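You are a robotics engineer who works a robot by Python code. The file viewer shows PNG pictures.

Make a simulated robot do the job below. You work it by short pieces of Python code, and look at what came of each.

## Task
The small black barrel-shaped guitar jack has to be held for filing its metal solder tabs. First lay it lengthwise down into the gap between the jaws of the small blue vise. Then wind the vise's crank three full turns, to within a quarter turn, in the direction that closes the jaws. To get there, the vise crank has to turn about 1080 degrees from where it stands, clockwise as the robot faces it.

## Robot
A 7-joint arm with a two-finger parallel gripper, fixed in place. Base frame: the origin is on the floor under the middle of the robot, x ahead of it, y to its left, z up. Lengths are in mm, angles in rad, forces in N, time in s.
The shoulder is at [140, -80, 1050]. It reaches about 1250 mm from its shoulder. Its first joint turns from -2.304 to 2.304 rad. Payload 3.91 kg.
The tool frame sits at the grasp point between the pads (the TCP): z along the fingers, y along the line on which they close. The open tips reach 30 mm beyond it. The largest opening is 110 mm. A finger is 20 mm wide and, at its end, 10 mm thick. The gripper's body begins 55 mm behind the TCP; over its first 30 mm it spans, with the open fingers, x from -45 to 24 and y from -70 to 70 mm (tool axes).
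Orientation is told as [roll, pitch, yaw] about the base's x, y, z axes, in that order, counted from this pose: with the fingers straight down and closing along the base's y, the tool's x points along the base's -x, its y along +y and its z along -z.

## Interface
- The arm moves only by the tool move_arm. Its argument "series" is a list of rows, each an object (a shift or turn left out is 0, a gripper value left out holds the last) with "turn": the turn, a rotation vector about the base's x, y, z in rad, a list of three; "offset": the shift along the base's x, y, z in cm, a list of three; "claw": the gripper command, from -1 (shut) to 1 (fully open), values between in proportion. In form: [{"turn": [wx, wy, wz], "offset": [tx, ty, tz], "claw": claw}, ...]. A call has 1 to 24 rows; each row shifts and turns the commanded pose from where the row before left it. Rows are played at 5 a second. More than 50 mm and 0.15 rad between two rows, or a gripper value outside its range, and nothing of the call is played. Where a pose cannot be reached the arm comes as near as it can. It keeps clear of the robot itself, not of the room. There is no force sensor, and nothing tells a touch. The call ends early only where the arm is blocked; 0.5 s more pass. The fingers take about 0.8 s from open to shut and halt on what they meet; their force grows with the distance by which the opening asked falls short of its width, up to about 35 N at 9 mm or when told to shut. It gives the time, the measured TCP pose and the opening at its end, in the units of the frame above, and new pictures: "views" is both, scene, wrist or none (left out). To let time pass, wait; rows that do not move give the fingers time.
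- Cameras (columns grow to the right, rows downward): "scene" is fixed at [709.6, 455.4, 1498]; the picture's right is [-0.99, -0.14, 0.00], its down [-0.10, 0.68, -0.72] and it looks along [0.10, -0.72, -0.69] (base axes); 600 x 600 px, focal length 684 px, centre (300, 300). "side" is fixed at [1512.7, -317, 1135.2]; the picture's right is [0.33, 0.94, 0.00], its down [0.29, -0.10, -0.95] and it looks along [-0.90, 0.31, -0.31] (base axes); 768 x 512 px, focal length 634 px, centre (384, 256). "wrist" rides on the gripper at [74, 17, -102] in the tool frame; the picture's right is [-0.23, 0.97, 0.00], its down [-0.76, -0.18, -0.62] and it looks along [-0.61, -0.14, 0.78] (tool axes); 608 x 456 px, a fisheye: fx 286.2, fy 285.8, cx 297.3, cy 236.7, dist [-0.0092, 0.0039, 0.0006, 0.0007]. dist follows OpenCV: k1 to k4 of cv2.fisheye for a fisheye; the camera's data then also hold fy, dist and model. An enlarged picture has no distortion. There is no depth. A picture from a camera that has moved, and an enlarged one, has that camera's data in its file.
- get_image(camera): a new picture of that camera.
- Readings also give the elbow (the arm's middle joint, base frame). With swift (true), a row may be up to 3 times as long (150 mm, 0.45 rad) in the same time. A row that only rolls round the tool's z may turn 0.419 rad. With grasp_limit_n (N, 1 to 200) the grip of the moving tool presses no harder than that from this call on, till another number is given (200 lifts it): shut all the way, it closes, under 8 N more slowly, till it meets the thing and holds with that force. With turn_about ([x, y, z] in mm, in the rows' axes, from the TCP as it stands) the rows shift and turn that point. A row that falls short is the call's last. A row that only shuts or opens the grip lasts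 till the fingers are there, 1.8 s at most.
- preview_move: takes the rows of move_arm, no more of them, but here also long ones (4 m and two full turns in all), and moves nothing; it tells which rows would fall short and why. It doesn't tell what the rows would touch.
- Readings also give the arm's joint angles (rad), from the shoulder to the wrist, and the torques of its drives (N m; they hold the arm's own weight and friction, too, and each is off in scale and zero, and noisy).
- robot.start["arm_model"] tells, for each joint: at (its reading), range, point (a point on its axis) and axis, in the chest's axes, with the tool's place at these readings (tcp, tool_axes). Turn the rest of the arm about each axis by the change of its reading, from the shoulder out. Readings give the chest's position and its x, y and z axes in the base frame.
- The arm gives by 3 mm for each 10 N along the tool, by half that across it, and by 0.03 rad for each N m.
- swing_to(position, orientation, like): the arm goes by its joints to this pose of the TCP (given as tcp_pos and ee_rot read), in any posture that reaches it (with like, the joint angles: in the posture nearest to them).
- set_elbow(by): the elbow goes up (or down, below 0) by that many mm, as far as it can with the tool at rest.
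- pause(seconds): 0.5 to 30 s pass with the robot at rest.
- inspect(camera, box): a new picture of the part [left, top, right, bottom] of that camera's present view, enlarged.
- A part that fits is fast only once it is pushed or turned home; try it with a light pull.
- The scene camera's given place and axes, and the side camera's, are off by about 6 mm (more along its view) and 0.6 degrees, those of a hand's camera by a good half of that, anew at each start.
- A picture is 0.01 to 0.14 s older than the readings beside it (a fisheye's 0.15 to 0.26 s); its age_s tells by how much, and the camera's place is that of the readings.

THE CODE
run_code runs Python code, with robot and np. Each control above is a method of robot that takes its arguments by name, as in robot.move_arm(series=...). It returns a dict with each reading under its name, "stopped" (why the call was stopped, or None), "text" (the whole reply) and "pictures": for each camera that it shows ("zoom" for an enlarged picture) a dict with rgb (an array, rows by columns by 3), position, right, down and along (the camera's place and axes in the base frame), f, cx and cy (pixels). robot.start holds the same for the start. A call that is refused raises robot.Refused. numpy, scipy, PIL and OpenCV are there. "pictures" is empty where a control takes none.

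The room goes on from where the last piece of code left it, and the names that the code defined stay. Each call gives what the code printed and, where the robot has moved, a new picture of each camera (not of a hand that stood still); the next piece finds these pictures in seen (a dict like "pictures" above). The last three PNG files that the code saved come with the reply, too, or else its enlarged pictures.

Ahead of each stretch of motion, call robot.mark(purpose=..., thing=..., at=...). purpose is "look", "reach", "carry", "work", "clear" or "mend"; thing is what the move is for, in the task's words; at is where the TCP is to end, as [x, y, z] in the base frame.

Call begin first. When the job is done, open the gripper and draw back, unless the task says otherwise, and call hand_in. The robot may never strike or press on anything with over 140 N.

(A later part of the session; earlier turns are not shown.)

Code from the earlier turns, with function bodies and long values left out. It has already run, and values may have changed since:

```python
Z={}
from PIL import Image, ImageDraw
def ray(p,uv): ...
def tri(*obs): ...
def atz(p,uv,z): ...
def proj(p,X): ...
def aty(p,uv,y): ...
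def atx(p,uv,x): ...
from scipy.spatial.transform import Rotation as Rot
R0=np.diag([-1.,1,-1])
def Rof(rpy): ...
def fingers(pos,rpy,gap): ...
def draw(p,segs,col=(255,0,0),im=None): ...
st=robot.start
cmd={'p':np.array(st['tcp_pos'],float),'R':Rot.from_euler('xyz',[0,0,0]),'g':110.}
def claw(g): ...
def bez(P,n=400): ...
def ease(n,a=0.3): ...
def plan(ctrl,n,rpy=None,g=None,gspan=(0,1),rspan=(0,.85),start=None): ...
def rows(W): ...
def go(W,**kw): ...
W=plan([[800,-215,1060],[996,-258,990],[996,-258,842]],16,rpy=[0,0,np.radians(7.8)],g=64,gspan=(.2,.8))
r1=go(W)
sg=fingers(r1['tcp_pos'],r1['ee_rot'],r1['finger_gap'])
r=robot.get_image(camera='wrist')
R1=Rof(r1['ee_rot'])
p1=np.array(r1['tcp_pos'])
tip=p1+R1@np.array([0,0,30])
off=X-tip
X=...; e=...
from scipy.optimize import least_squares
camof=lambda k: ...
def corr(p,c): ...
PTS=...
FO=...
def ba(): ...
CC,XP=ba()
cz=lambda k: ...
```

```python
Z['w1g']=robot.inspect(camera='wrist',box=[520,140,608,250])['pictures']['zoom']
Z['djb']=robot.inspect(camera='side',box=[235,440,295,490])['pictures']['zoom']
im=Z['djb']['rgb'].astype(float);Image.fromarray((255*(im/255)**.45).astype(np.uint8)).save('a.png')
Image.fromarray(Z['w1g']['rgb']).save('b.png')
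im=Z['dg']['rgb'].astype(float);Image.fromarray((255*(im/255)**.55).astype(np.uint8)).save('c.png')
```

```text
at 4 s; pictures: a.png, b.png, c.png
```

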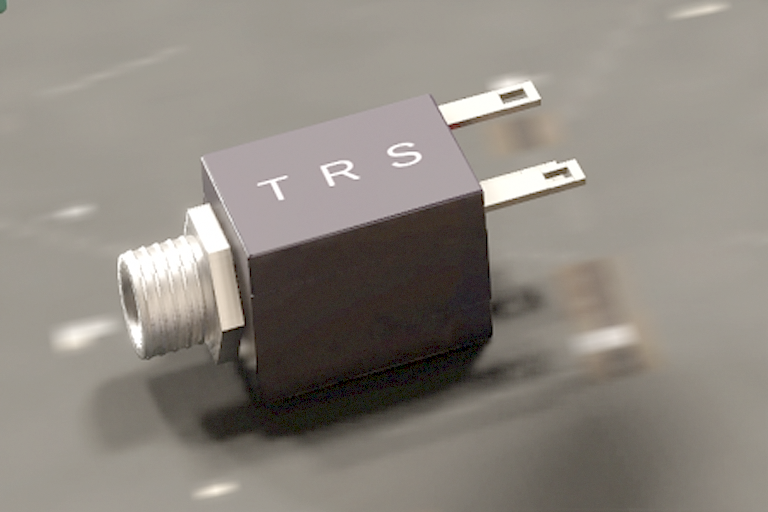

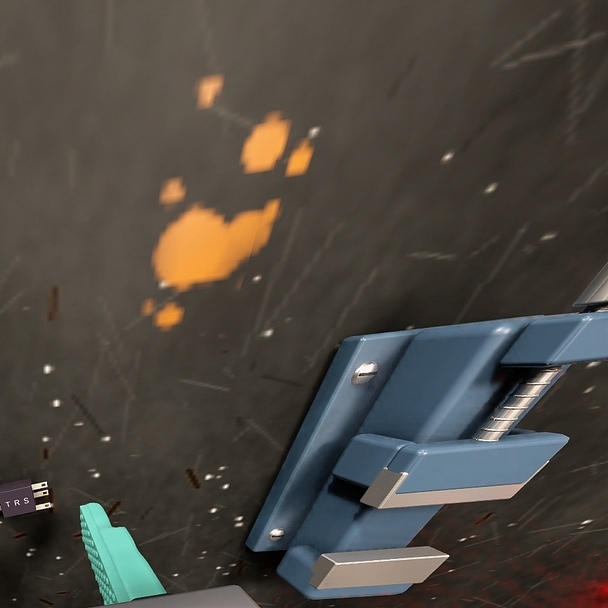

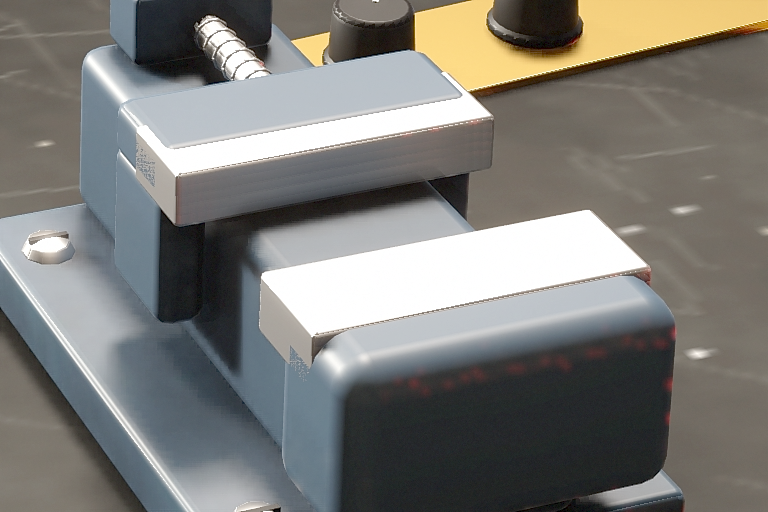

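```python
del PTS['f--']['w1v'],PTS['f-+']['w1v']
CC,XP=ba()
for n in XP:print(n,XP[n])
print('base top',tri((cz('sg'),(112,478)),(cz('dg'),(683,490))), tri((cz('sv'),(102,388)),(cz('dv'),(546,410))))
for zb in(769,770,771,772): print(zb,atz(cz('sg'),(280,409),zb),atz(cz('dg'),(235,386),zb),atz(cz('w1g'),(385,385),zb))
for z in(795,797,799,801,803): print(z,atz(cz('sg'),(320,186),z),atz(cz('dg'),(450,206),z),atz(cz('w1g'),(425,527),z))
print('nut block foot',aty(cz('sc'),(215,374),-37),tri((cz('sc'),(188,333)),(cz('dc'),(472,376))),atx(cz('dc'),(283,498),944.8),atx(cz('dc'),(471,470),944.8))
print('barrel',atx(cz('djb'),(130,305),995.6),atx(cz('djb'),(126,252),995.6),atx(cz('djb'),(143,358),995.6),atz(cz('w1b'),(93,362),767))
print('mid tab',atx(cz('w1b'),(490,287),990.4),'bottom',atx(cz('djb'),(492,337),999.8))
```

```text
cost 25.577812403052626 145 max 1.910967433353257 [ 9.9  1.1 30.2]
[-0.3 -3.5 -3.3] [0.16, 0.15, -0.24]
[-1.3  3.5  1. ] [0.67, 0.01, 0.13]
[3.6 3.3 1.8] [-0.17, 0.0, -0.16]
j1 [1002.7 -269.3  775. ]
j2 [ 986.2 -271.4  774.8]
j3 [ 999.8 -248.   774.8]
j4 [ 983.4 -249.9  774.7]
A [ 987.  -283.5  759. ]
B [1013.1 -274.9  759. ]
D [ 969.9 -239.7  759.2]
E [1025.6 -261.4  759. ]
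tab1 [ 997.2 -238.6  773. ]
tab2 [ 983.8 -240.2  773. ]
f-- [1029.5  -79.8  814.2]
f-+ [1048.8  -80.1  813.9]
f+- [1029.4  -21.3  813.7]
f++ [1048.9  -20.6  814.4]
m- [996.7 -80.1 813.9]
m+ [995.4 -20.3 814.6]
hend [886.6 -50.2 837.9]
screw [944.8 -50.  810.4]
base top (array([1047.7,  -10.8,  770.4]), [0.3, 0.3]) (array([1047.2,  -10.5,  770.4]), [0.3, 0.3])
769 [1019.1  -33.9  769. ] [992.9 -66.2 769. ] [950.9 -65.  769. ]
770 [1018.7  -33.3  770. ] [994.3 -66.9 770. ] [950.8 -66.  770. ]
771 [1018.3  -32.6  771. ] [995.7 -67.6 771. ] [950.6 -67.1 771. ]
772 [1017.9  -31.9  772. ] [997.2 -68.3 772. ] [950.5 -68.1 772. ]
795 [1019.5  -74.8  795. ] [990.9 -25.  795. ] [1022.4  -19.   795. ]
797 [1018.6  -73.3  797. ] [994.  -26.7 797. ] [1021.1  -22.1  797. ]
799 [1017.8  -71.8  799. ] [997.1 -28.5 799. ] [1019.8  -25.2  799. ]
801 [1016.9  -70.3  801. ] [1000.2  -30.2  801. ] [1018.5  -28.3  801. ]
803 [1016.   -68.8  803. ] [1003.3  -32.   803. ] [1017.2  -31.4  803. ]
nut block foot [936.4 -37.  804.7] (array([940.8, -36.6, 817.6]), [0.5, 0.5]) [944.8 -64.2 806.7] [944.8 -37.8 806.1]
barrel [ 995.6 -279.5  767.2] [ 995.6 -279.5  772.8] [ 995.6 -278.8  761.4] [ 995.2 -280.   767. ]
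mid tab [ 990.4 -239.5  769.3] bottom [ 999.8 -247.9  759. ]
at 4 s; pictures: none, as the robot has not moved
```

```python
def tcp_from(pic):
    A=np.array([pic['right'],pic['down'],pic['along']]).T
    w0=st['pictures']['wrist'];A0=np.array([w0['right'],w0['down'],w0['along']]).T
    Rt0=Rof(st['ee_rot']);Rc=Rt0.T@A0;tc=Rt0.T@(w0['position']-np.array(st['tcp_pos']))
    Rt=A@Rc.T
    return pic['position']-Rt@tc,Rot.from_matrix(Rt@R0).as_euler('xyz').round(4).tolist()
print(tcp_from(robot.get_image(camera='wrist')['pictures']['wrist']),r1['tcp_pos'])
ax=(XP['j3']+XP['j4']-XP['j1']-XP['j2']);print('yaw',np.degrees(np.arctan2(-ax[0],ax[1])),np.degrees(np.arctan2(*(XP['j1']+XP['j3']-XP['j2']-XP['j4'])[[1,0]])))
jc=(XP['j1']+XP['j2']+XP['j3']+XP['j4'])/4;print(jc)
```

```text
(array([ 996.7, -258.4,  841.1]), [0.0017, 0.0004, 0.1355]) [998.4, -257.7, 840.8]
yaw 7.438452097659523 6.654533177563817
[ 993.  -259.7  774.8]
at 4 s; pictures: none, as the robot has not moved
```

```python
def rd(pic,gap):
    p,e=tcp_from(pic);return {'tcp_pos':p,'ee_rot':e,'finger_gap':gap}
print(tcp_from(Z['w1']))
r1s=rd(Z['w1b'],64.1)
FO=[(k,(r1s if rr is r1 else rr),a_,b_,uv) for k,rr,a_,b_,uv in FO]
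CC,XP=ba()
for n in XP:print(n,XP[n])
jc=(XP['j1']+XP['j2']+XP['j3']+XP['j4'])/4;print(jc)
```

```text
(array([ 996.7, -258.4,  841.1]), [0.0017, 0.0004, 0.1355])
cost 21.89235814820237 145 max 1.920117760604127 [10.1  0.9 30.1]
[-0.5 -3.4 -1.1] [0.19, 0.21, -0.23]
[-2.6  3.5  3.4] [0.7, 0.05, 0.21]
[3.1 2.6 1.3] [-0.12, -0.01, -0.13]
j1 [1001.3 -269.8  775.6]
j2 [ 984.8 -271.8  775.4]
j3 [ 998.5 -248.5  775.3]
j4 [ 982.1 -250.3  775.2]
A [ 985.6 -283.8  759.6]
B [1011.7 -275.3  759.6]
D [ 968.6 -240.2  759.8]
E [1024.1 -261.9  759.6]
tab1 [ 995.9 -239.1  773.5]
tab2 [ 982.5 -240.7  773.5]
f-- [1028.2  -80.7  814.5]
f-+ [1047.5  -81.   814.2]
f+- [1028.1  -22.4  813.9]
f++ [1047.6  -21.6  814.6]
m- [995.5 -81.1 814.2]
m+ [994.3 -21.3 814.9]
hend [885.7 -51.  838.1]
screw [943.8 -50.9 810.7]
[ 991.7 -260.1  775.4]
at 4 s; pictures: none, as the robot has not moved
```

```python
W=plan([[991.5,-259.6,820],[991.0,-259.7,793.4]],5,rpy=[0,0,np.radians(7.1)],g=56)
r2=go(W)
Z['s2']=robot.inspect(camera='scene',box=[131,260,231,360])['pictures']['zoom']
Z['d2']=robot.inspect(camera='side',box=[195,415,330,505])['pictures']['zoom']
Z['w2']=robot.inspect(camera='wrist',box=[200,120,400,270])['pictures']['zoom']
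print(tcp_from(Z['w2']))
```

```text
t 5.3 stop None cmd [ 991.  -259.7  793.4] tcp [991.7, -260.7, 791.6] [0.0, 0.0, 0.121] gap 56.3 tq [-0.54, -53.0, -0.15, -13.62, -0.06, -0.01, 0.08]
(array([ 991.2, -259.2,  793.3]), [0.0018, -0.0004, 0.1246])
at 5 s; pictures: scene, wrist, side, 028_zoom.png, 029_zoom.png, 030_zoom.png
```

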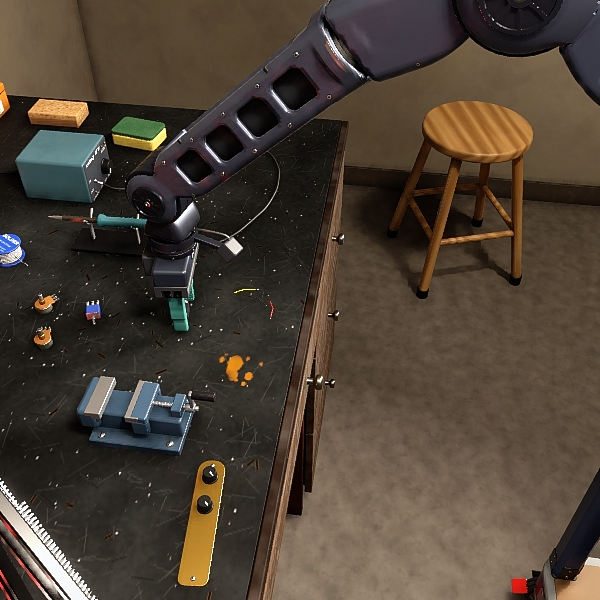

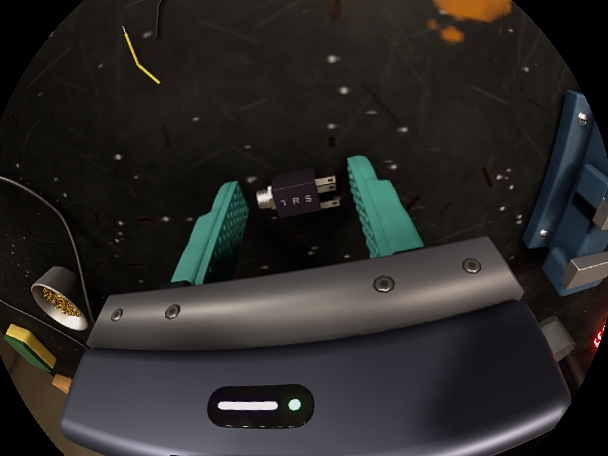

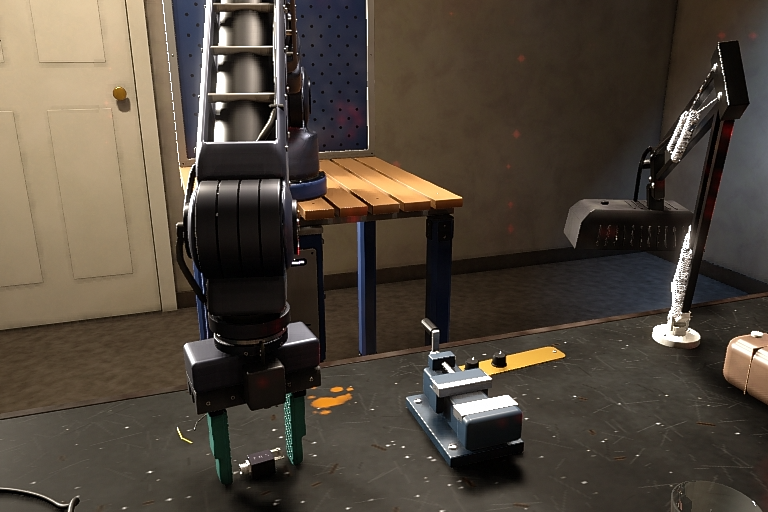

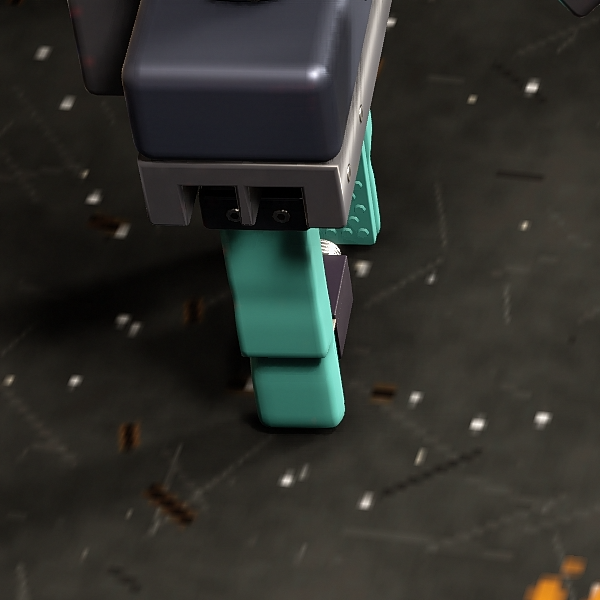

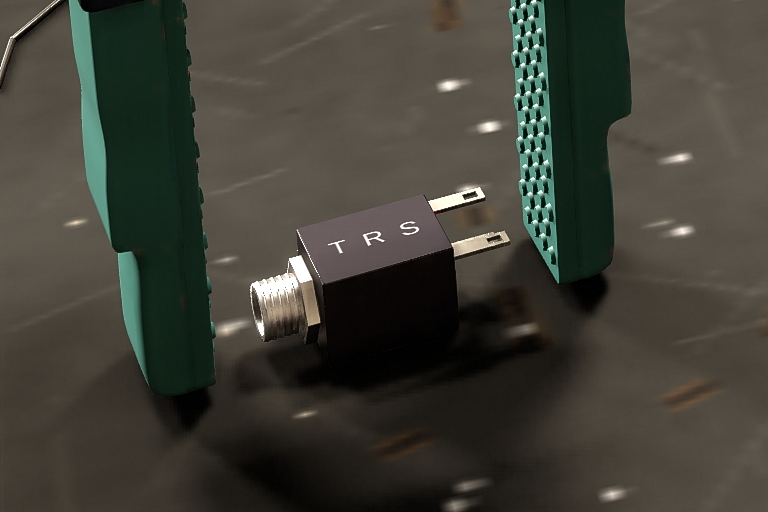

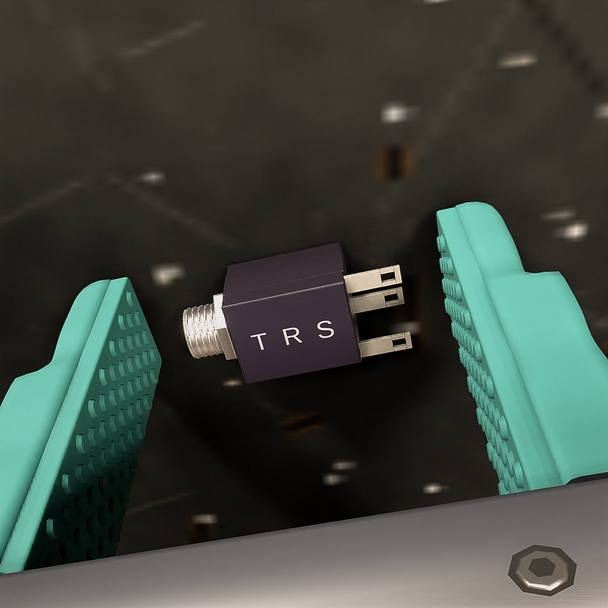

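```python
r2s=rd(Z['w2'],56.3)
r3=go([dict(cmd,g=0)],grasp_limit_n=7)
Z['d3']=robot.inspect(camera='side',box=[195,415,330,505])['pictures']['zoom']
Z['w3']=robot.inspect(camera='wrist',box=[200,120,400,270])['pictures']['zoom']
print(tcp_from(Z['w3']))
```

```text
t 7.6 stop None cmd [ 991.  -259.7  793.4] tcp [991.6, -260.8, 791.6] [0.0, 0.0, 0.121] gap 40.5 tq [-0.41, -52.55, -0.27, -13.35, -0.03, 0.03, 0.03]
(array([ 991.1, -259.3,  793.4]), [0.0021, -0.0003, 0.1245])
at 8 s; pictures: scene, wrist, side, 033_zoom.png, 034_zoom.png
```

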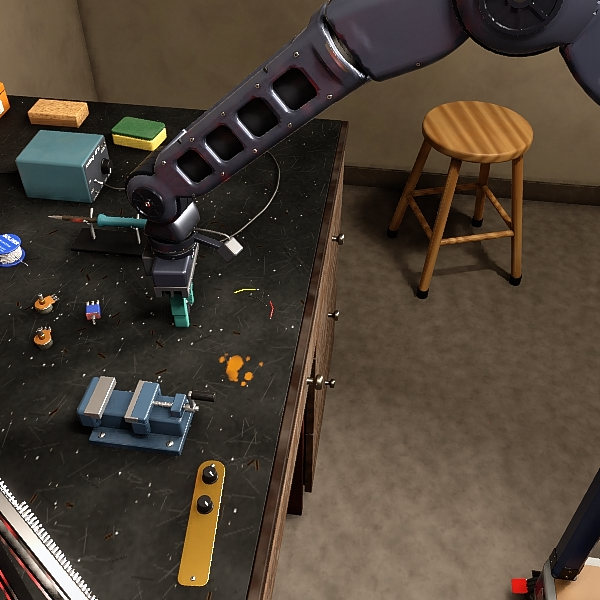

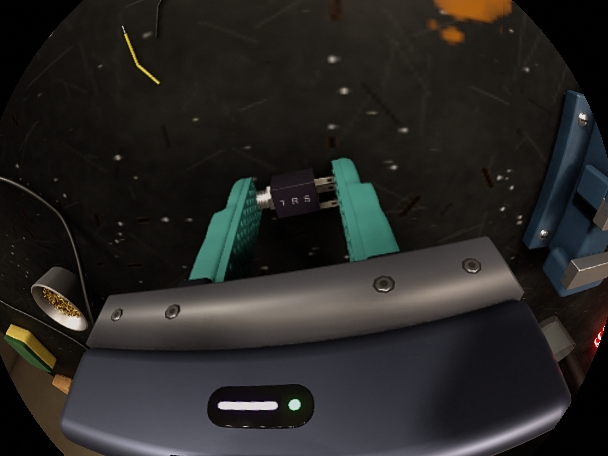

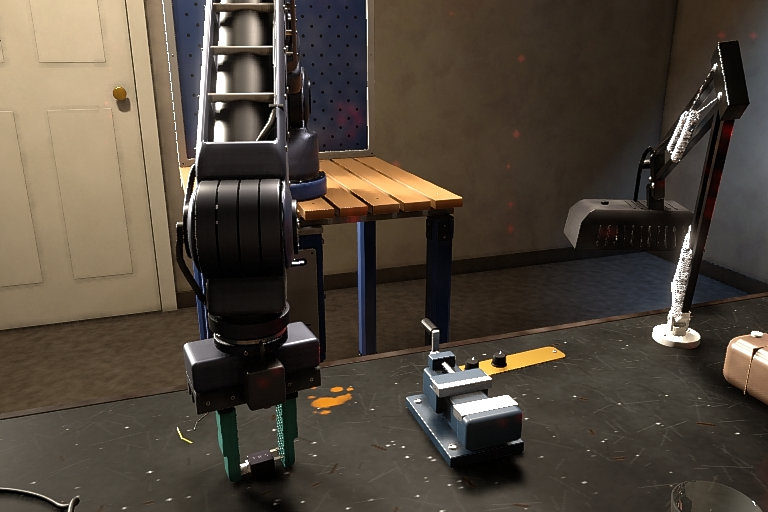

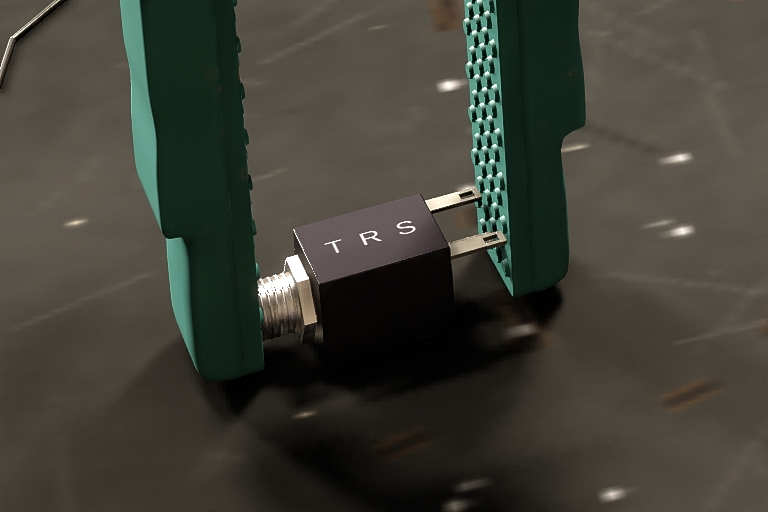

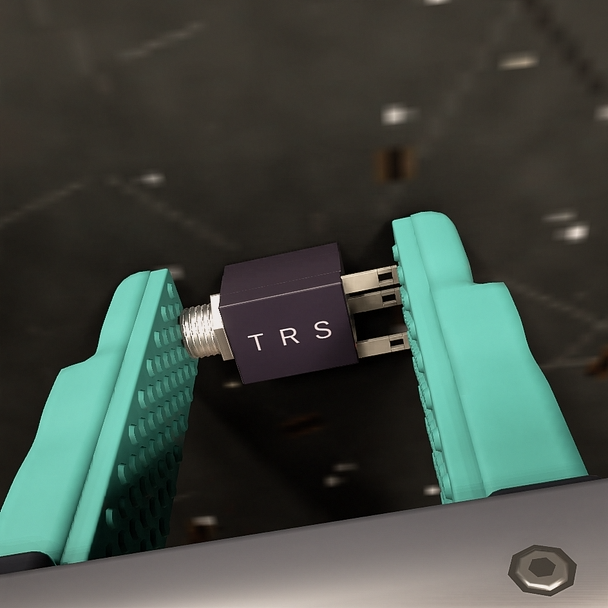

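```python
robot.mark(purpose='carry',thing='guitar jack',at=[1015,-51,839])
W=plan([[991,-259.7,895],[1014,-80,915],[1014.5,-51,862]],12,rpy=[0,0,np.radians(.2)],rspan=(.15,.85))
for w in W:print(w['p'],end=' ')
r4=go(W)
Z['s4']=robot.inspect(camera='scene',box=[70,340,180,450])['pictures']['zoom']
Z['d4']=robot.inspect(camera='side',box=[400,335,550,435])['pictures']['zoom']
Z['w4']=robot.inspect(camera='wrist',box=[180,80,420,280])['pictures']['zoom']
print(tcp_from(Z['w4']))
```

```text
[ 991.  -259.5  799.5] [ 991.4 -256.4  816.4] [ 992.8 -245.3  838.8] [ 995.3 -225.7  859. ] [ 998.3 -201.4  873.7] [1001.5 -174.9  883.5] [1004.8 -147.1  889. ] [1008.1 -118.8  890.4] [1011.1  -90.9  886.9] [1013.4  -67.6  878. ] [1014.4  -54.4  867.1] [1014.5  -51.   862. ] t 10.5 stop None cmd [1014.5  -51.   862. ] tcp [1016.1, -52.2, 860.2] [0.007, -0.002, 0.004] gap 40.5 tq [-0.26, -52.34, -0.48, -14.76, 0.12, 0.04, 0.02]
(array([1015.9,  -51.2,  861.9]), [0.0075, -0.0016, 0.0072])
at 10 s; pictures: scene, wrist, side, 037_zoom.png, 038_zoom.png, 039_zoom.png
```

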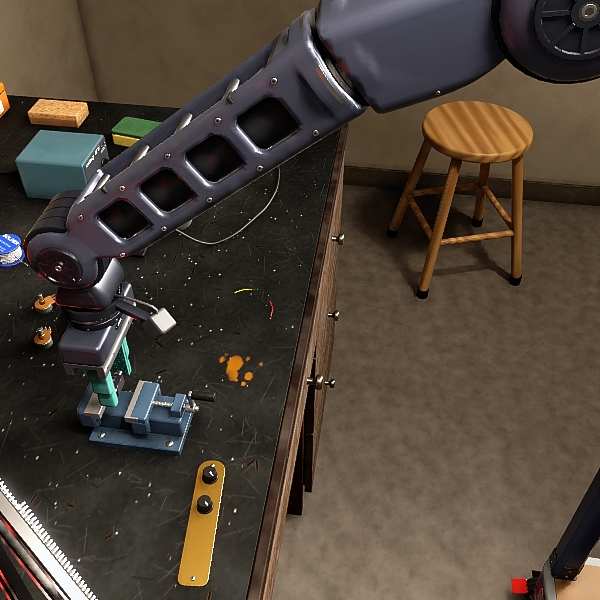

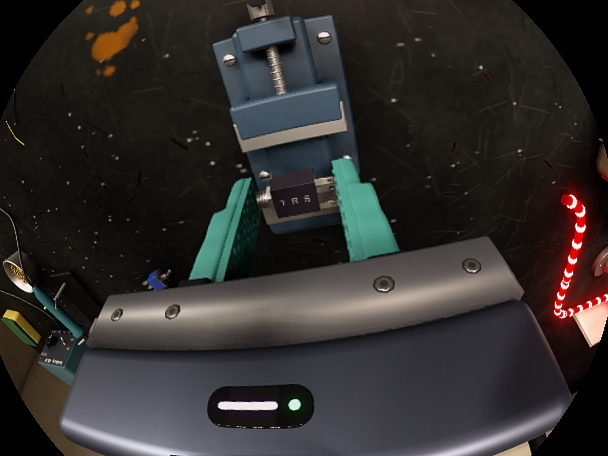

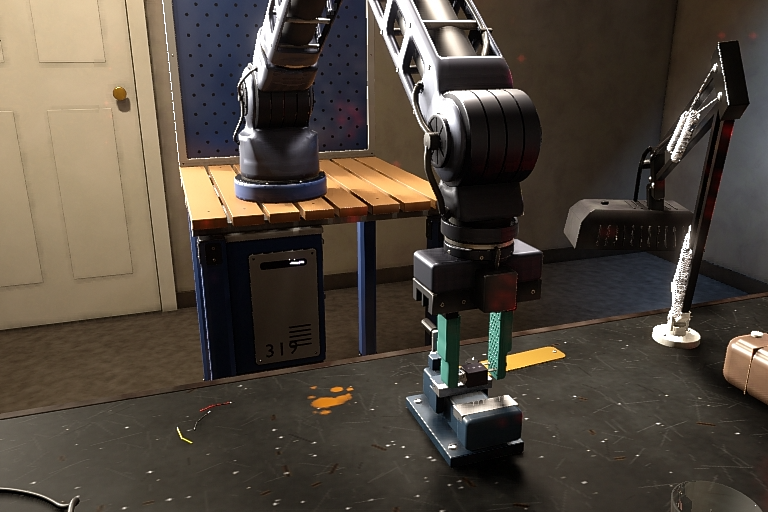

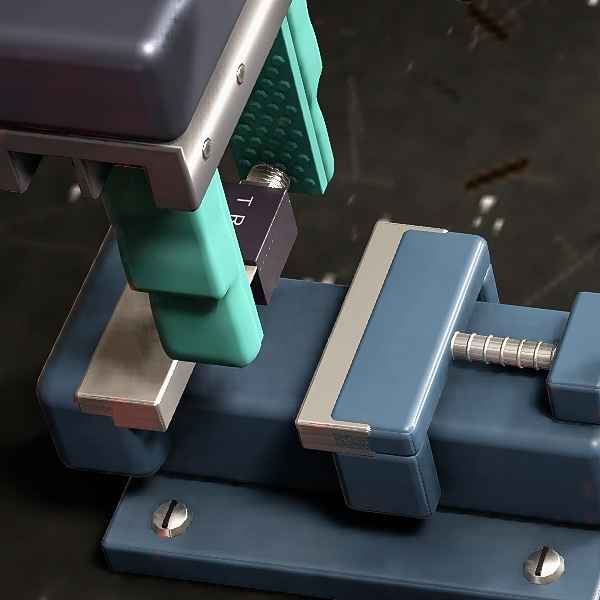

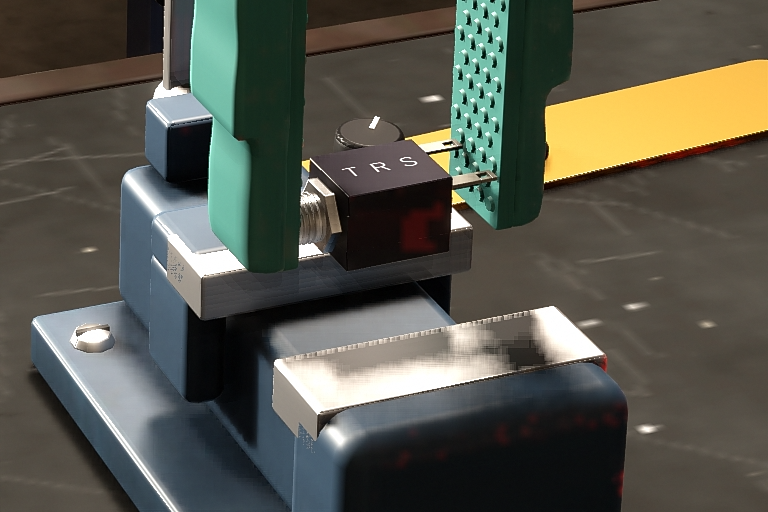

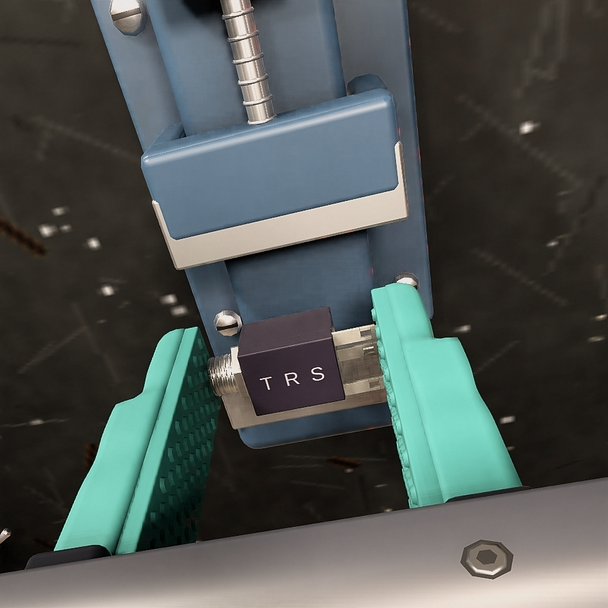

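```python
def rd2(r,pic):
    p,e=tcp_from(pic);return {'tcp_pos':(p+np.array(r['tcp_pos']))/2,'ee_rot':(np.array(e)+r['ee_rot'])/2,'finger_gap':r['finger_gap']}
r4s=rd2(r4,Z['w4']);r2s=rd2(r2,Z['w2']);r1n=rd2(r1,Z['w1b'])
FO=[(k,(r1n if rr is r1s else rr),a_,b_,uv) for k,rr,a_,b_,uv in FO]
FO+=[('d2',r2s,-1,-1,(215,384)),('d2',r2s,-1,1,(560,283)),('s2',r2s,1,-1,(376,244)),('d4',r4s,-1,-1,(298,268)),('d4',r4s,-1,1,(497,229)),('s4',r4s,1,-1,(323,195))]
PTS.update({'h1':{'d4':(348,196),'w4':(255,415)},'h2':{'s4':(288,190),'d4':(310,158),'w4':(240,356)},'h3':{'d4':(451,177),'w4':(345,399)},'h4':{'s4':(255,264),'d4':(411,140),'w4':(331,338)}})
PTS['m-']['w4']=(177,269);PTS['m+']['w4']=(408,217);PTS['f-+']['w4']=(233,428)
CC,XP=ba()
for n in XP:print(n,XP[n])
hc=sum(XP['h%d'%i] for i in(1,2,3,4))/4;print(hc,r4s)
ax=(XP['h3']+XP['h4']-XP['h1']-XP['h2']);print('yaw',np.degrees(np.arctan2(-ax[0],ax[1])))
for z in(802,805,808):print(z,atz(cz('w4'),(227,265),z),atz(cz('w4'),(373,240),z),atz(cz('w4'),(155,40),z),atz(cz('w4'),(340,40),z))
Z['w4c']=robot.inspect(camera='wrist',box=[200,0,350,110])['pictures']['zoom']
```

```text
cost 57.55342729814492 183 max 2.6303331936518806 [10.1  1.3 30.4]
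[-9.9 -3.  -8.2] [0.13, 0.71, -0.15]
[-2.5 -2.5 -5.1] [0.26, 0.19, -0.02]
[2.9 2.8 0.1] [-0.32, -0.01, 0.3]
j1 [1002.5 -269.7  774.1]
j2 [ 985.9 -271.7  773.8]
j3 [ 999.8 -248.2  774. ]
j4 [ 983.3 -249.9  773.8]
A [ 986.6 -284.   757.8]
B [1013.  -275.3  757.9]
D [ 969.7 -239.6  758.2]
E [1025.6 -261.8  758. ]
tab1 [ 997.2 -238.6  772.2]
tab2 [ 983.7 -240.1  772.1]
f-- [1030.5  -78.3  814.8]
f-+ [1049.7  -78.2  814.4]
f+- [1030.8  -19.4  814.6]
f++ [1050.5  -18.8  815.3]
m- [997.6 -78.1 814.1]
m+ [996.7 -18.  815.5]
hend [888.  -48.5 838.3]
screw [946.1 -48.3 810.8]
h1 [1026.3  -62.5  844.4]
h2 [1009.4  -61.8  843.9]
h3 [1026.5  -40.5  844.6]
h4 [1009.7  -40.3  844. ]
[1018.   -51.3  844.2] {'tcp_pos': array([1016. ,  -51.7,  861. ]), 'ee_rot': array([ 0., -0.,  0.]), 'finger_gap': 40.5}
yaw -0.6027943661306773
802 [1003.8  -66.5  802. ] [1006.2  -26.   802. ] [950.7 -66.9 802. ] [960.  -26.6 802. ]
805 [1002.7  -65.9  805. ] [1005.1  -26.1  805. ] [950.5 -66.3 805. ] [959.8 -26.7 805. ]
808 [1001.6  -65.3  808. ] [1003.9  -26.3  808. ] [950.4 -65.7 808. ] [959.5 -26.9 808. ]
at 10 s; pictures: 041_zoom.png
```

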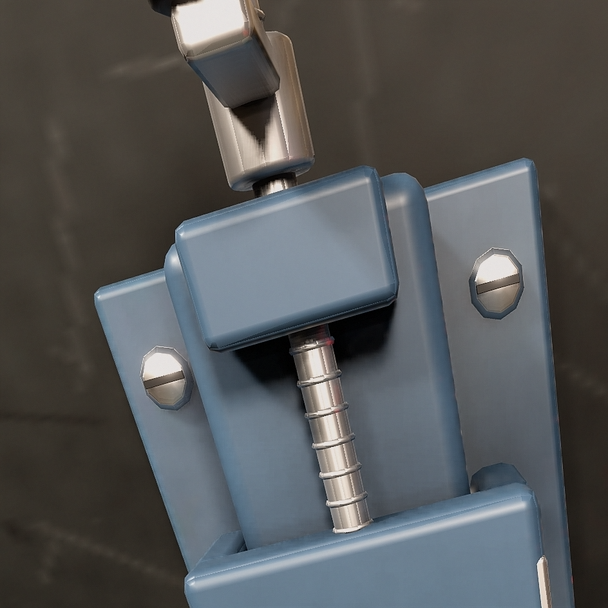

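```python
w0=st['pictures']['wrist'];A0=np.array([w0['right'],w0['down'],w0['along']]).T
Rt0=Rof(st['ee_rot']);Rc=Rt0.T@A0;tc=Rt0.T@(w0['position']-np.array(st['tcp_pos']));print(tc)
ST={'0':rd2(st,Z['w0']),'1':r1n,'2':r2s,'4':r4s}
stof={'w0':'0','sgr':'0','dgr':'0'}
def stn(k): return stof.get(k,k[1])
PTS['j1']['w2']=(247,383);PTS['j2']['w2']=(223,306);PTS['j3']['w2']=(361,361);PTS['j4']['w2']=(345,282)
PTS['A']['w2']=(167,275);PTS['D']['w2']=(396,161);PTS['E']['w2']=(299,423);PTS['B']['w2']=(232,383)
FO2=[(k,a_,b_,uv) for k,rr,a_,b_,uv in FO]+[('w2',1,-1,(128,277)),('w2',1,1,(437,211)),('w2',-1,-1,(161,360)),('w4',1,-1,(198,327)),('w4',1,1,(371,290))]
def ba2(verbose=True):
    names=list(PTS);X0=np.array([tri(*[(Z[k],uv) for k,uv in PTS[n].items()])[0] for n in names]);S=list(ST);ns=len(S)
    wk={k:tcp_from(Z[k]) for k in Z if k[0]=='w' and stn(k) in ST}
    def build(x):
        C=x[:18].reshape(3,6);D=x[21:21+6*ns].reshape(-1,6)
        T={s:(np.array(ST[s]['tcp_pos'])+D[i,:3],Rot.from_rotvec(D[i,3:]).as_matrix()@Rof(ST[s]['ee_rot'])) for i,s in enumerate(S)}
        Q={}
        def cam(k):
            if k not in Q:
                p=Z[k]
                if k[0]=='w':
                    tp,te=wk[k];M=T[stn(k)][1]@Rof(te).T;p=dict(p)
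                    p['position']=T[stn(k)][0]+M@(p['position']-tp)
                    for a_ in('right','down','along'):p[a_]=M@p[a_]
                Q[k]=corr(p,C[camof(k)])
            return Q[k]
        return C,D,T,cam
    def res(x,lab=None):
        C,D,T,cam=build(x);hw,dl,L=x[18:21];X=x[21+6*ns:].reshape(-1,3);o=[]
        def e(k,P,uv,s,n):
            q=cam(k);v=(proj(q,P)-uv)*np.linalg.norm(P-q['position'])/q['f']/s
            if lab is not None and abs(v).max()>2:lab.append((n,k,v*s))
            return v
        for n,P in zip(names,X):
            for k,uv in PTS[n].items():o+=list(e(k,P,uv,.35,n))
        for k,sx,sy,uv in FO2:
            tp,tR=T[stn(k)];P=tp+tR@[sx*hw,sy*(ST[stn(k)]['finger_gap']/2+dl),L];o+=list(e(k,P,uv,.45,('finger',sx,sy)))
        for i,s in enumerate((1,1,.55)):o+=list(C[i,:3]/(np.array([4,4,7])*s))+list(C[i,3:]/(.007*s))
        o+=list((D/np.array([.8,.8,.8,.003,.003,.003])).ravel())
        o+=[(hw-9.5)/1,(dl-.7)/.7,(L-30)/.5]
        return np.array(o)
    s=least_squares(res,np.r_[np.zeros(18),9.5,.7,30,np.zeros(6*ns),X0.ravel()],x_scale='jac',loss='soft_l1',f_scale=1.5)
    C,D,T,cam=build(s.x);lab=[];res(s.x,lab);print('cost',s.cost,len(s.fun),s.x[18:21],lab)
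    for c in C:print(c[:3],np.degrees(c[3:]).round(2).tolist())
    for k in T:print('station',k,T[k][0])
    return C,dict(zip(names,s.x[21+6*ns:].reshape(-1,3))),T,cam
CC,XP,TT,cz=ba2()
for n in XP:print(n,XP[n])
hc=sum(XP['h%d'%i] for i in(1,2,3,4))/4;print(hc)
for z in(802,805):print(z,atz(cz('w4'),(227,265),z),atz(cz('w4'),(373,240),z),atz(cz('sg'),(320,186),z),atz(cz('dg'),(450,206),z))
```

```text
[  73.3   15.5 -101.8]
cost 43.75117889065171 233 [10.   1.  30.1] [('m-', 'w4', array([-0.8,  0.6])), ('m+', 'dg', array([ 0.1, -0.8])), (('finger', 1, -1), 'w0', array([0.9, 0. ]))]
[-1.4 -3.5 -4.1] [0.15, 0.19, -0.18]
[-1.8  1.7  0.3] [0.57, 0.08, 0.04]
[2.8 2.6 0.2] [-0.28, 0.06, -0.24]
station 0 [ 548.9 -153.8 1098.1]
station 1 [ 997.9 -257.5  841.1]
station 2 [ 991.7 -259.9  792.5]
station 4 [1015.3  -52.4  861.1]
j1 [1002.9 -269.   775.4]
j2 [ 986.4 -271.   775.2]
j3 [1000.1 -247.6  775.3]
j4 [ 983.7 -249.4  775.1]
A [ 987.3 -283.2  759.4]
B [1013.5 -274.6  759.5]
D [ 970.1 -239.1  759.6]
E [1025.9 -261.2  759.4]
tab1 [ 997.5 -238.2  773.4]
tab2 [ 984.1 -239.8  773.4]
f-- [1029.9  -79.3  815. ]
f-+ [1048.9  -79.2  814.5]
f+- [1029.7  -20.8  814.6]
f++ [1049.3  -20.   815.3]
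m- [997.  -79.3 814.5]
m+ [995.8 -19.6 815.5]
hend [887.1 -49.7 838.5]
screw [945.3 -49.4 811.1]
h1 [1025.3  -63.6  844.1]
h2 [1008.5  -63.   843.7]
h3 [1025.3  -41.7  844.2]
h4 [1008.6  -41.6  843.7]
[1016.9  -52.5  843.9]
802 [1002.8  -68.1  802. ] [1004.8  -27.8  802. ] [1017.2  -69.6  802. ] [1000.9  -29.9  802. ]
805 [1001.8  -67.5  805. ] [1003.6  -28.   805. ] [1015.9  -67.4  805. ] [1005.6  -32.5  805. ]
at 10 s; pictures: none, as the robot has not moved
```

```python
W=plan([[1014.5,-48.6,852],[1014.5,-48.4,838.3]],5,rpy=[0,0,np.radians(.5)])
r5=go(W)
Z['s5']=robot.inspect(camera='scene',box=[70,350,170,450])['pictures']['zoom']
Z['d5']=robot.inspect(camera='side',box=[410,355,538,440])['pictures']['zoom']
Z['w5']=robot.inspect(camera='wrist',box=[200,100,400,270])['pictures']['zoom']
print(tcp_from(Z['w5']))
```

```text
t 11.9 stop None cmd [1014.5  -48.4  838.3] tcp [1015.3, -48.4, 838.2] [0.007, -0.002, 0.004] gap 40.5 tq [-0.59, -52.33, -0.56, -14.48, -0.02, 0.17, 0.04]
(array([1014.7,  -48.5,  838.9]), [0.0076, 0.0008, 0.0073])
at 12 s; pictures: scene, wrist, side, 043_zoom.png, 044_zoom.png, 045_zoom.png
```

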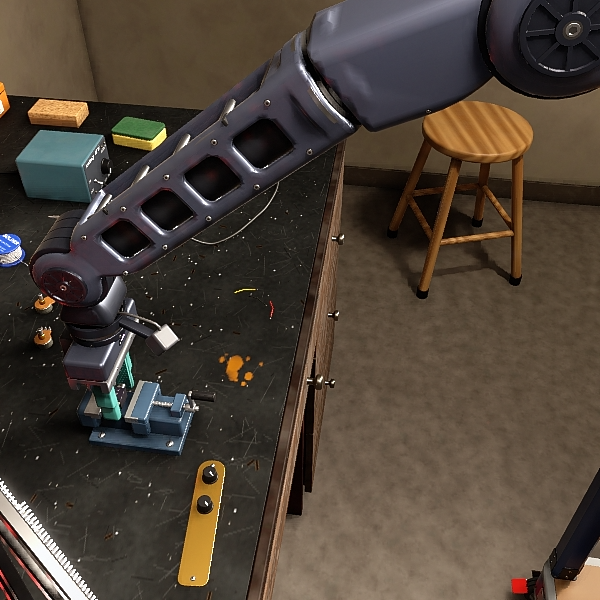

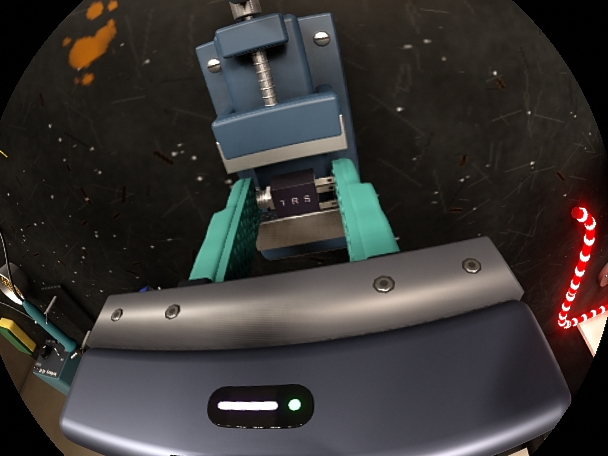

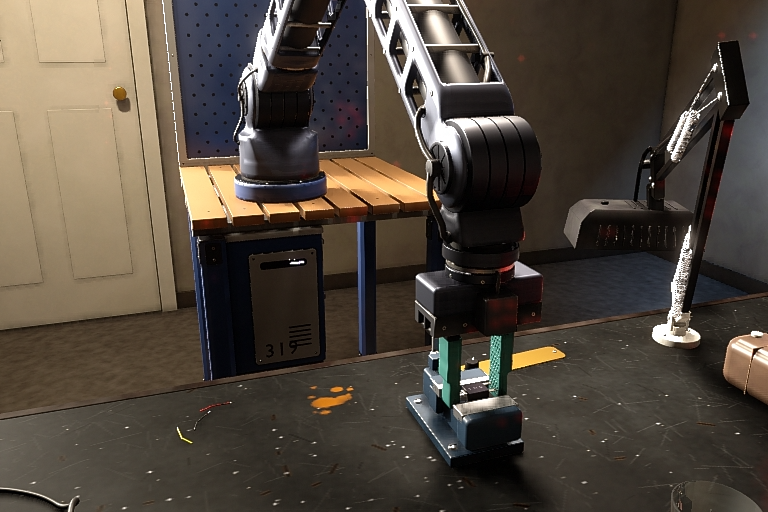

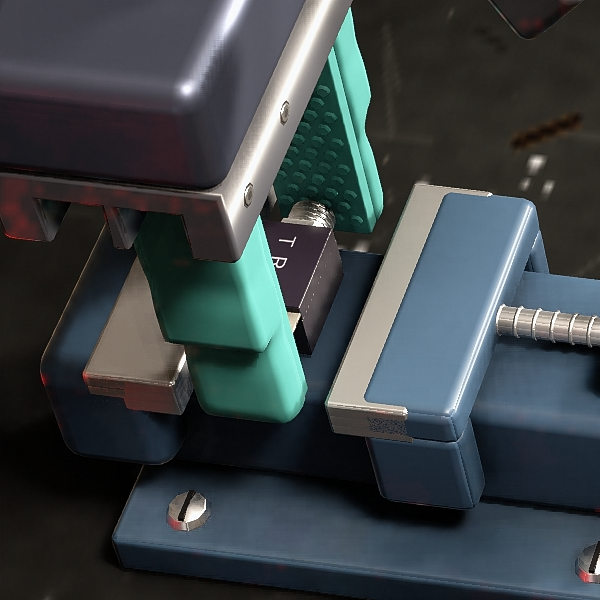

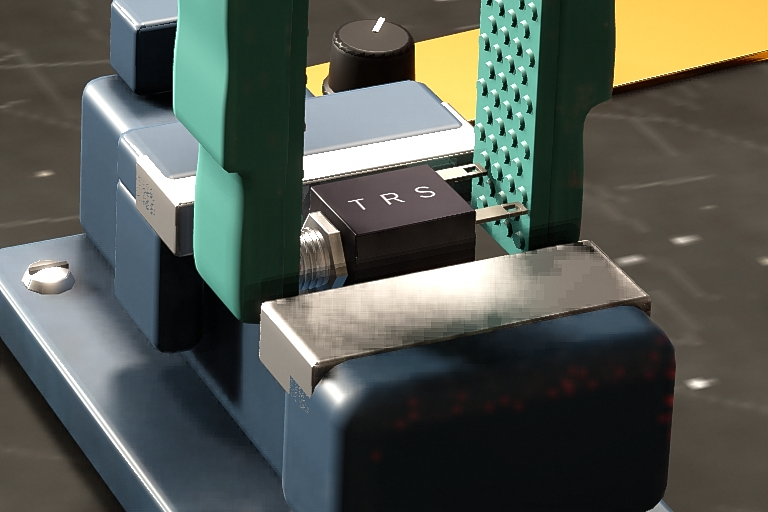

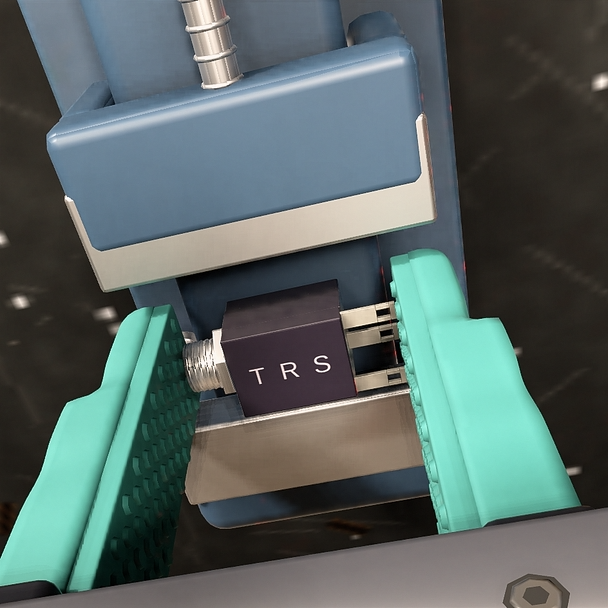

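```python
def br(p,g=.55): return Image.fromarray((255*(p['rgb']/255.)**g).astype(np.uint8))
Z['s5b']=robot.inspect(camera='scene',box=[100,380,145,425])['pictures']['zoom']
Z['w5b']=robot.inspect(camera='wrist',box=[250,145,345,225])['pictures']['zoom']
br(Z['s5b']).save('a.png');br(Z['w5b']).save('b.png')
ST['5']=rd2(r5,Z['w5'])
PTS.update({'k1':{'d5':(355,232),'w5':(245,416)},'k2':{'s5':(332,230),'d5':(311,184),'w5':(221,342)},'k3':{'d5':(474,209),'w5':(356,394)},'k4':{'s5':(298,308),'d5':(428,164),'w5':(340,319)}})
PTS['m-']['w5']=(105,292);PTS['m+']['w5']=(436,219);PTS['f-+']['w5']=(190,503)
FO2+=[('w5',1,-1,(170,304)),('w5',1,1,(390,257)),('s5',1,-1,(373,234))]
CC,XP,TT,cz=ba2()
for n in XP:
    if n[0] in 'kfm' or n in('hend','screw'):print(n,XP[n])
```

```text
cost 45.87668614644399 271 [10.   1.  30.1] [('m-', 'w4', array([-0.8,  0.5])), ('m+', 'dg', array([ 0.1, -0.9])), (('finger', 1, -1), 'w0', array([ 0.9, -0. ]))]
[-1.8 -3.7 -4.6] [0.13, 0.2, -0.16]
[-1.8  1.2 -0.3] [0.54, 0.1, 0.01]
[2.7 2.6 0.2] [-0.27, 0.09, -0.24]
station 0 [ 548.8 -153.7 1098.1]
station 1 [ 998.1 -257.4  841.2]
station 2 [ 991.8 -259.7  792.5]
station 4 [1015.5  -52.2  861.3]
station 5 [1014.6  -48.9  838.2]
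f-- [1030.1  -79.1  815.1]
f-+ [1049.1  -79.1  814.6]
f+- [1030.   -20.5  814.8]
f++ [1049.5  -19.7  815.5]
m- [997.1 -79.1 814.6]
m+ [996.1 -19.3 815.7]
hend [887.3 -49.4 838.6]
screw [945.5 -49.2 811.2]
k1 [1024.4  -60.   821.3]
k2 [1007.9  -59.8  821.2]
k3 [1024.2  -38.3  821.3]
k4 [1008.1  -38.4  821.3]
at 12 s; pictures: a.png, b.png
```

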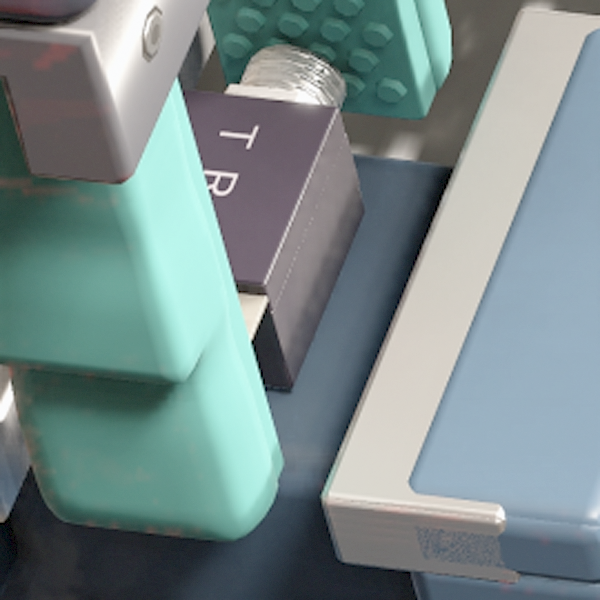

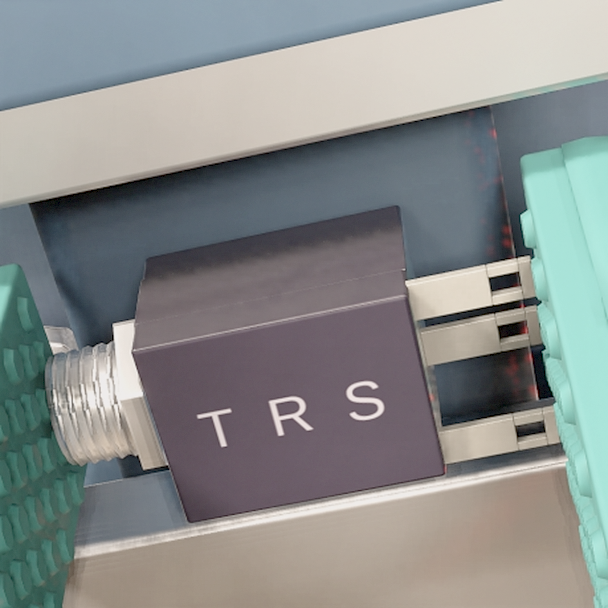

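```python
print('shaft end',aty(cz('sc'),(348,323),-49.3),'hub',aty(cz('sc'),(328,320),-49.3),'root',tri((cz('sc'),(314,239)),(cz('dc'),(298,172))))
robot.mark(purpose='clear',thing='guitar jack',at=[1014.5,-48.4,865])
r6=go([dict(cmd,g=54)])
Z['w6']=robot.inspect(camera='wrist',box=[250,145,345,225])['pictures']['zoom']
robot.mark(purpose='reach',thing='vise crank',at=[896,-49,858])
W=plan([[1014.5,-48.4,900],[960,-49,890],[896,-49,905],[896,-49,858]],11,rpy=[0,0,np.radians(.2)],g=32,gspan=(.3,.8))
for w in W:print(w['p'],round(w['g']),end='; ')
r7=go(W)
Z['s7']=robot.inspect(camera='scene',box=[150,360,240,450])['pictures']['zoom']
Z['d7']=robot.inspect(camera='side',box=[385,300,495,373])['pictures']['zoom']
Z['w7']=robot.inspect(camera='wrist',box=[220,140,380,300])['pictures']['zoom']
print(tcp_from(Z['w7']))
```

```text
shaft end [911.4 -49.3 810.7] hub [915.7 -49.3 810.9] root (array([915.8, -49.2, 838. ]), [0.0, 0.0])
t 12.7 stop None cmd [1014.5  -48.4  838.3] tcp [1015.4, -48.2, 838.0] [-0.003, -0.002, 0.005] gap 54.5 tq [-0.71, -52.97, -0.74, -14.1, -0.02, 0.06, 0.06]
[1014.4  -48.4  842.8] 54; [1012.6  -48.4  855.3] 54; [1004.7  -48.5  871.2] 54; [989.4 -48.6 882.9] 53; [971.  -48.7 889. ] 48; [951.8 -48.8 891.3] 43; [932.4 -48.9 890.6] 38; [913.7 -49.  885.7] 32; [900.1 -49.  874.4] 32; [896.2 -49.  862.5] 32; [896. -49. 858.] 32; t 15.4 stop None cmd [896. -49. 858.] tcp [896.3, -48.9, 855.8] [0.002, -0.005, 0.006] gap 34.0 tq [0.37, -45.46, -0.35, -11.75, 0.11, 0.01, -0.02]
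(array([896.1, -49.2, 856.7]), [0.0044, -0.0023, 0.0073])
at 15 s; pictures: scene, wrist, side, 052_zoom.png, 053_zoom.png, 054_zoom.png
```

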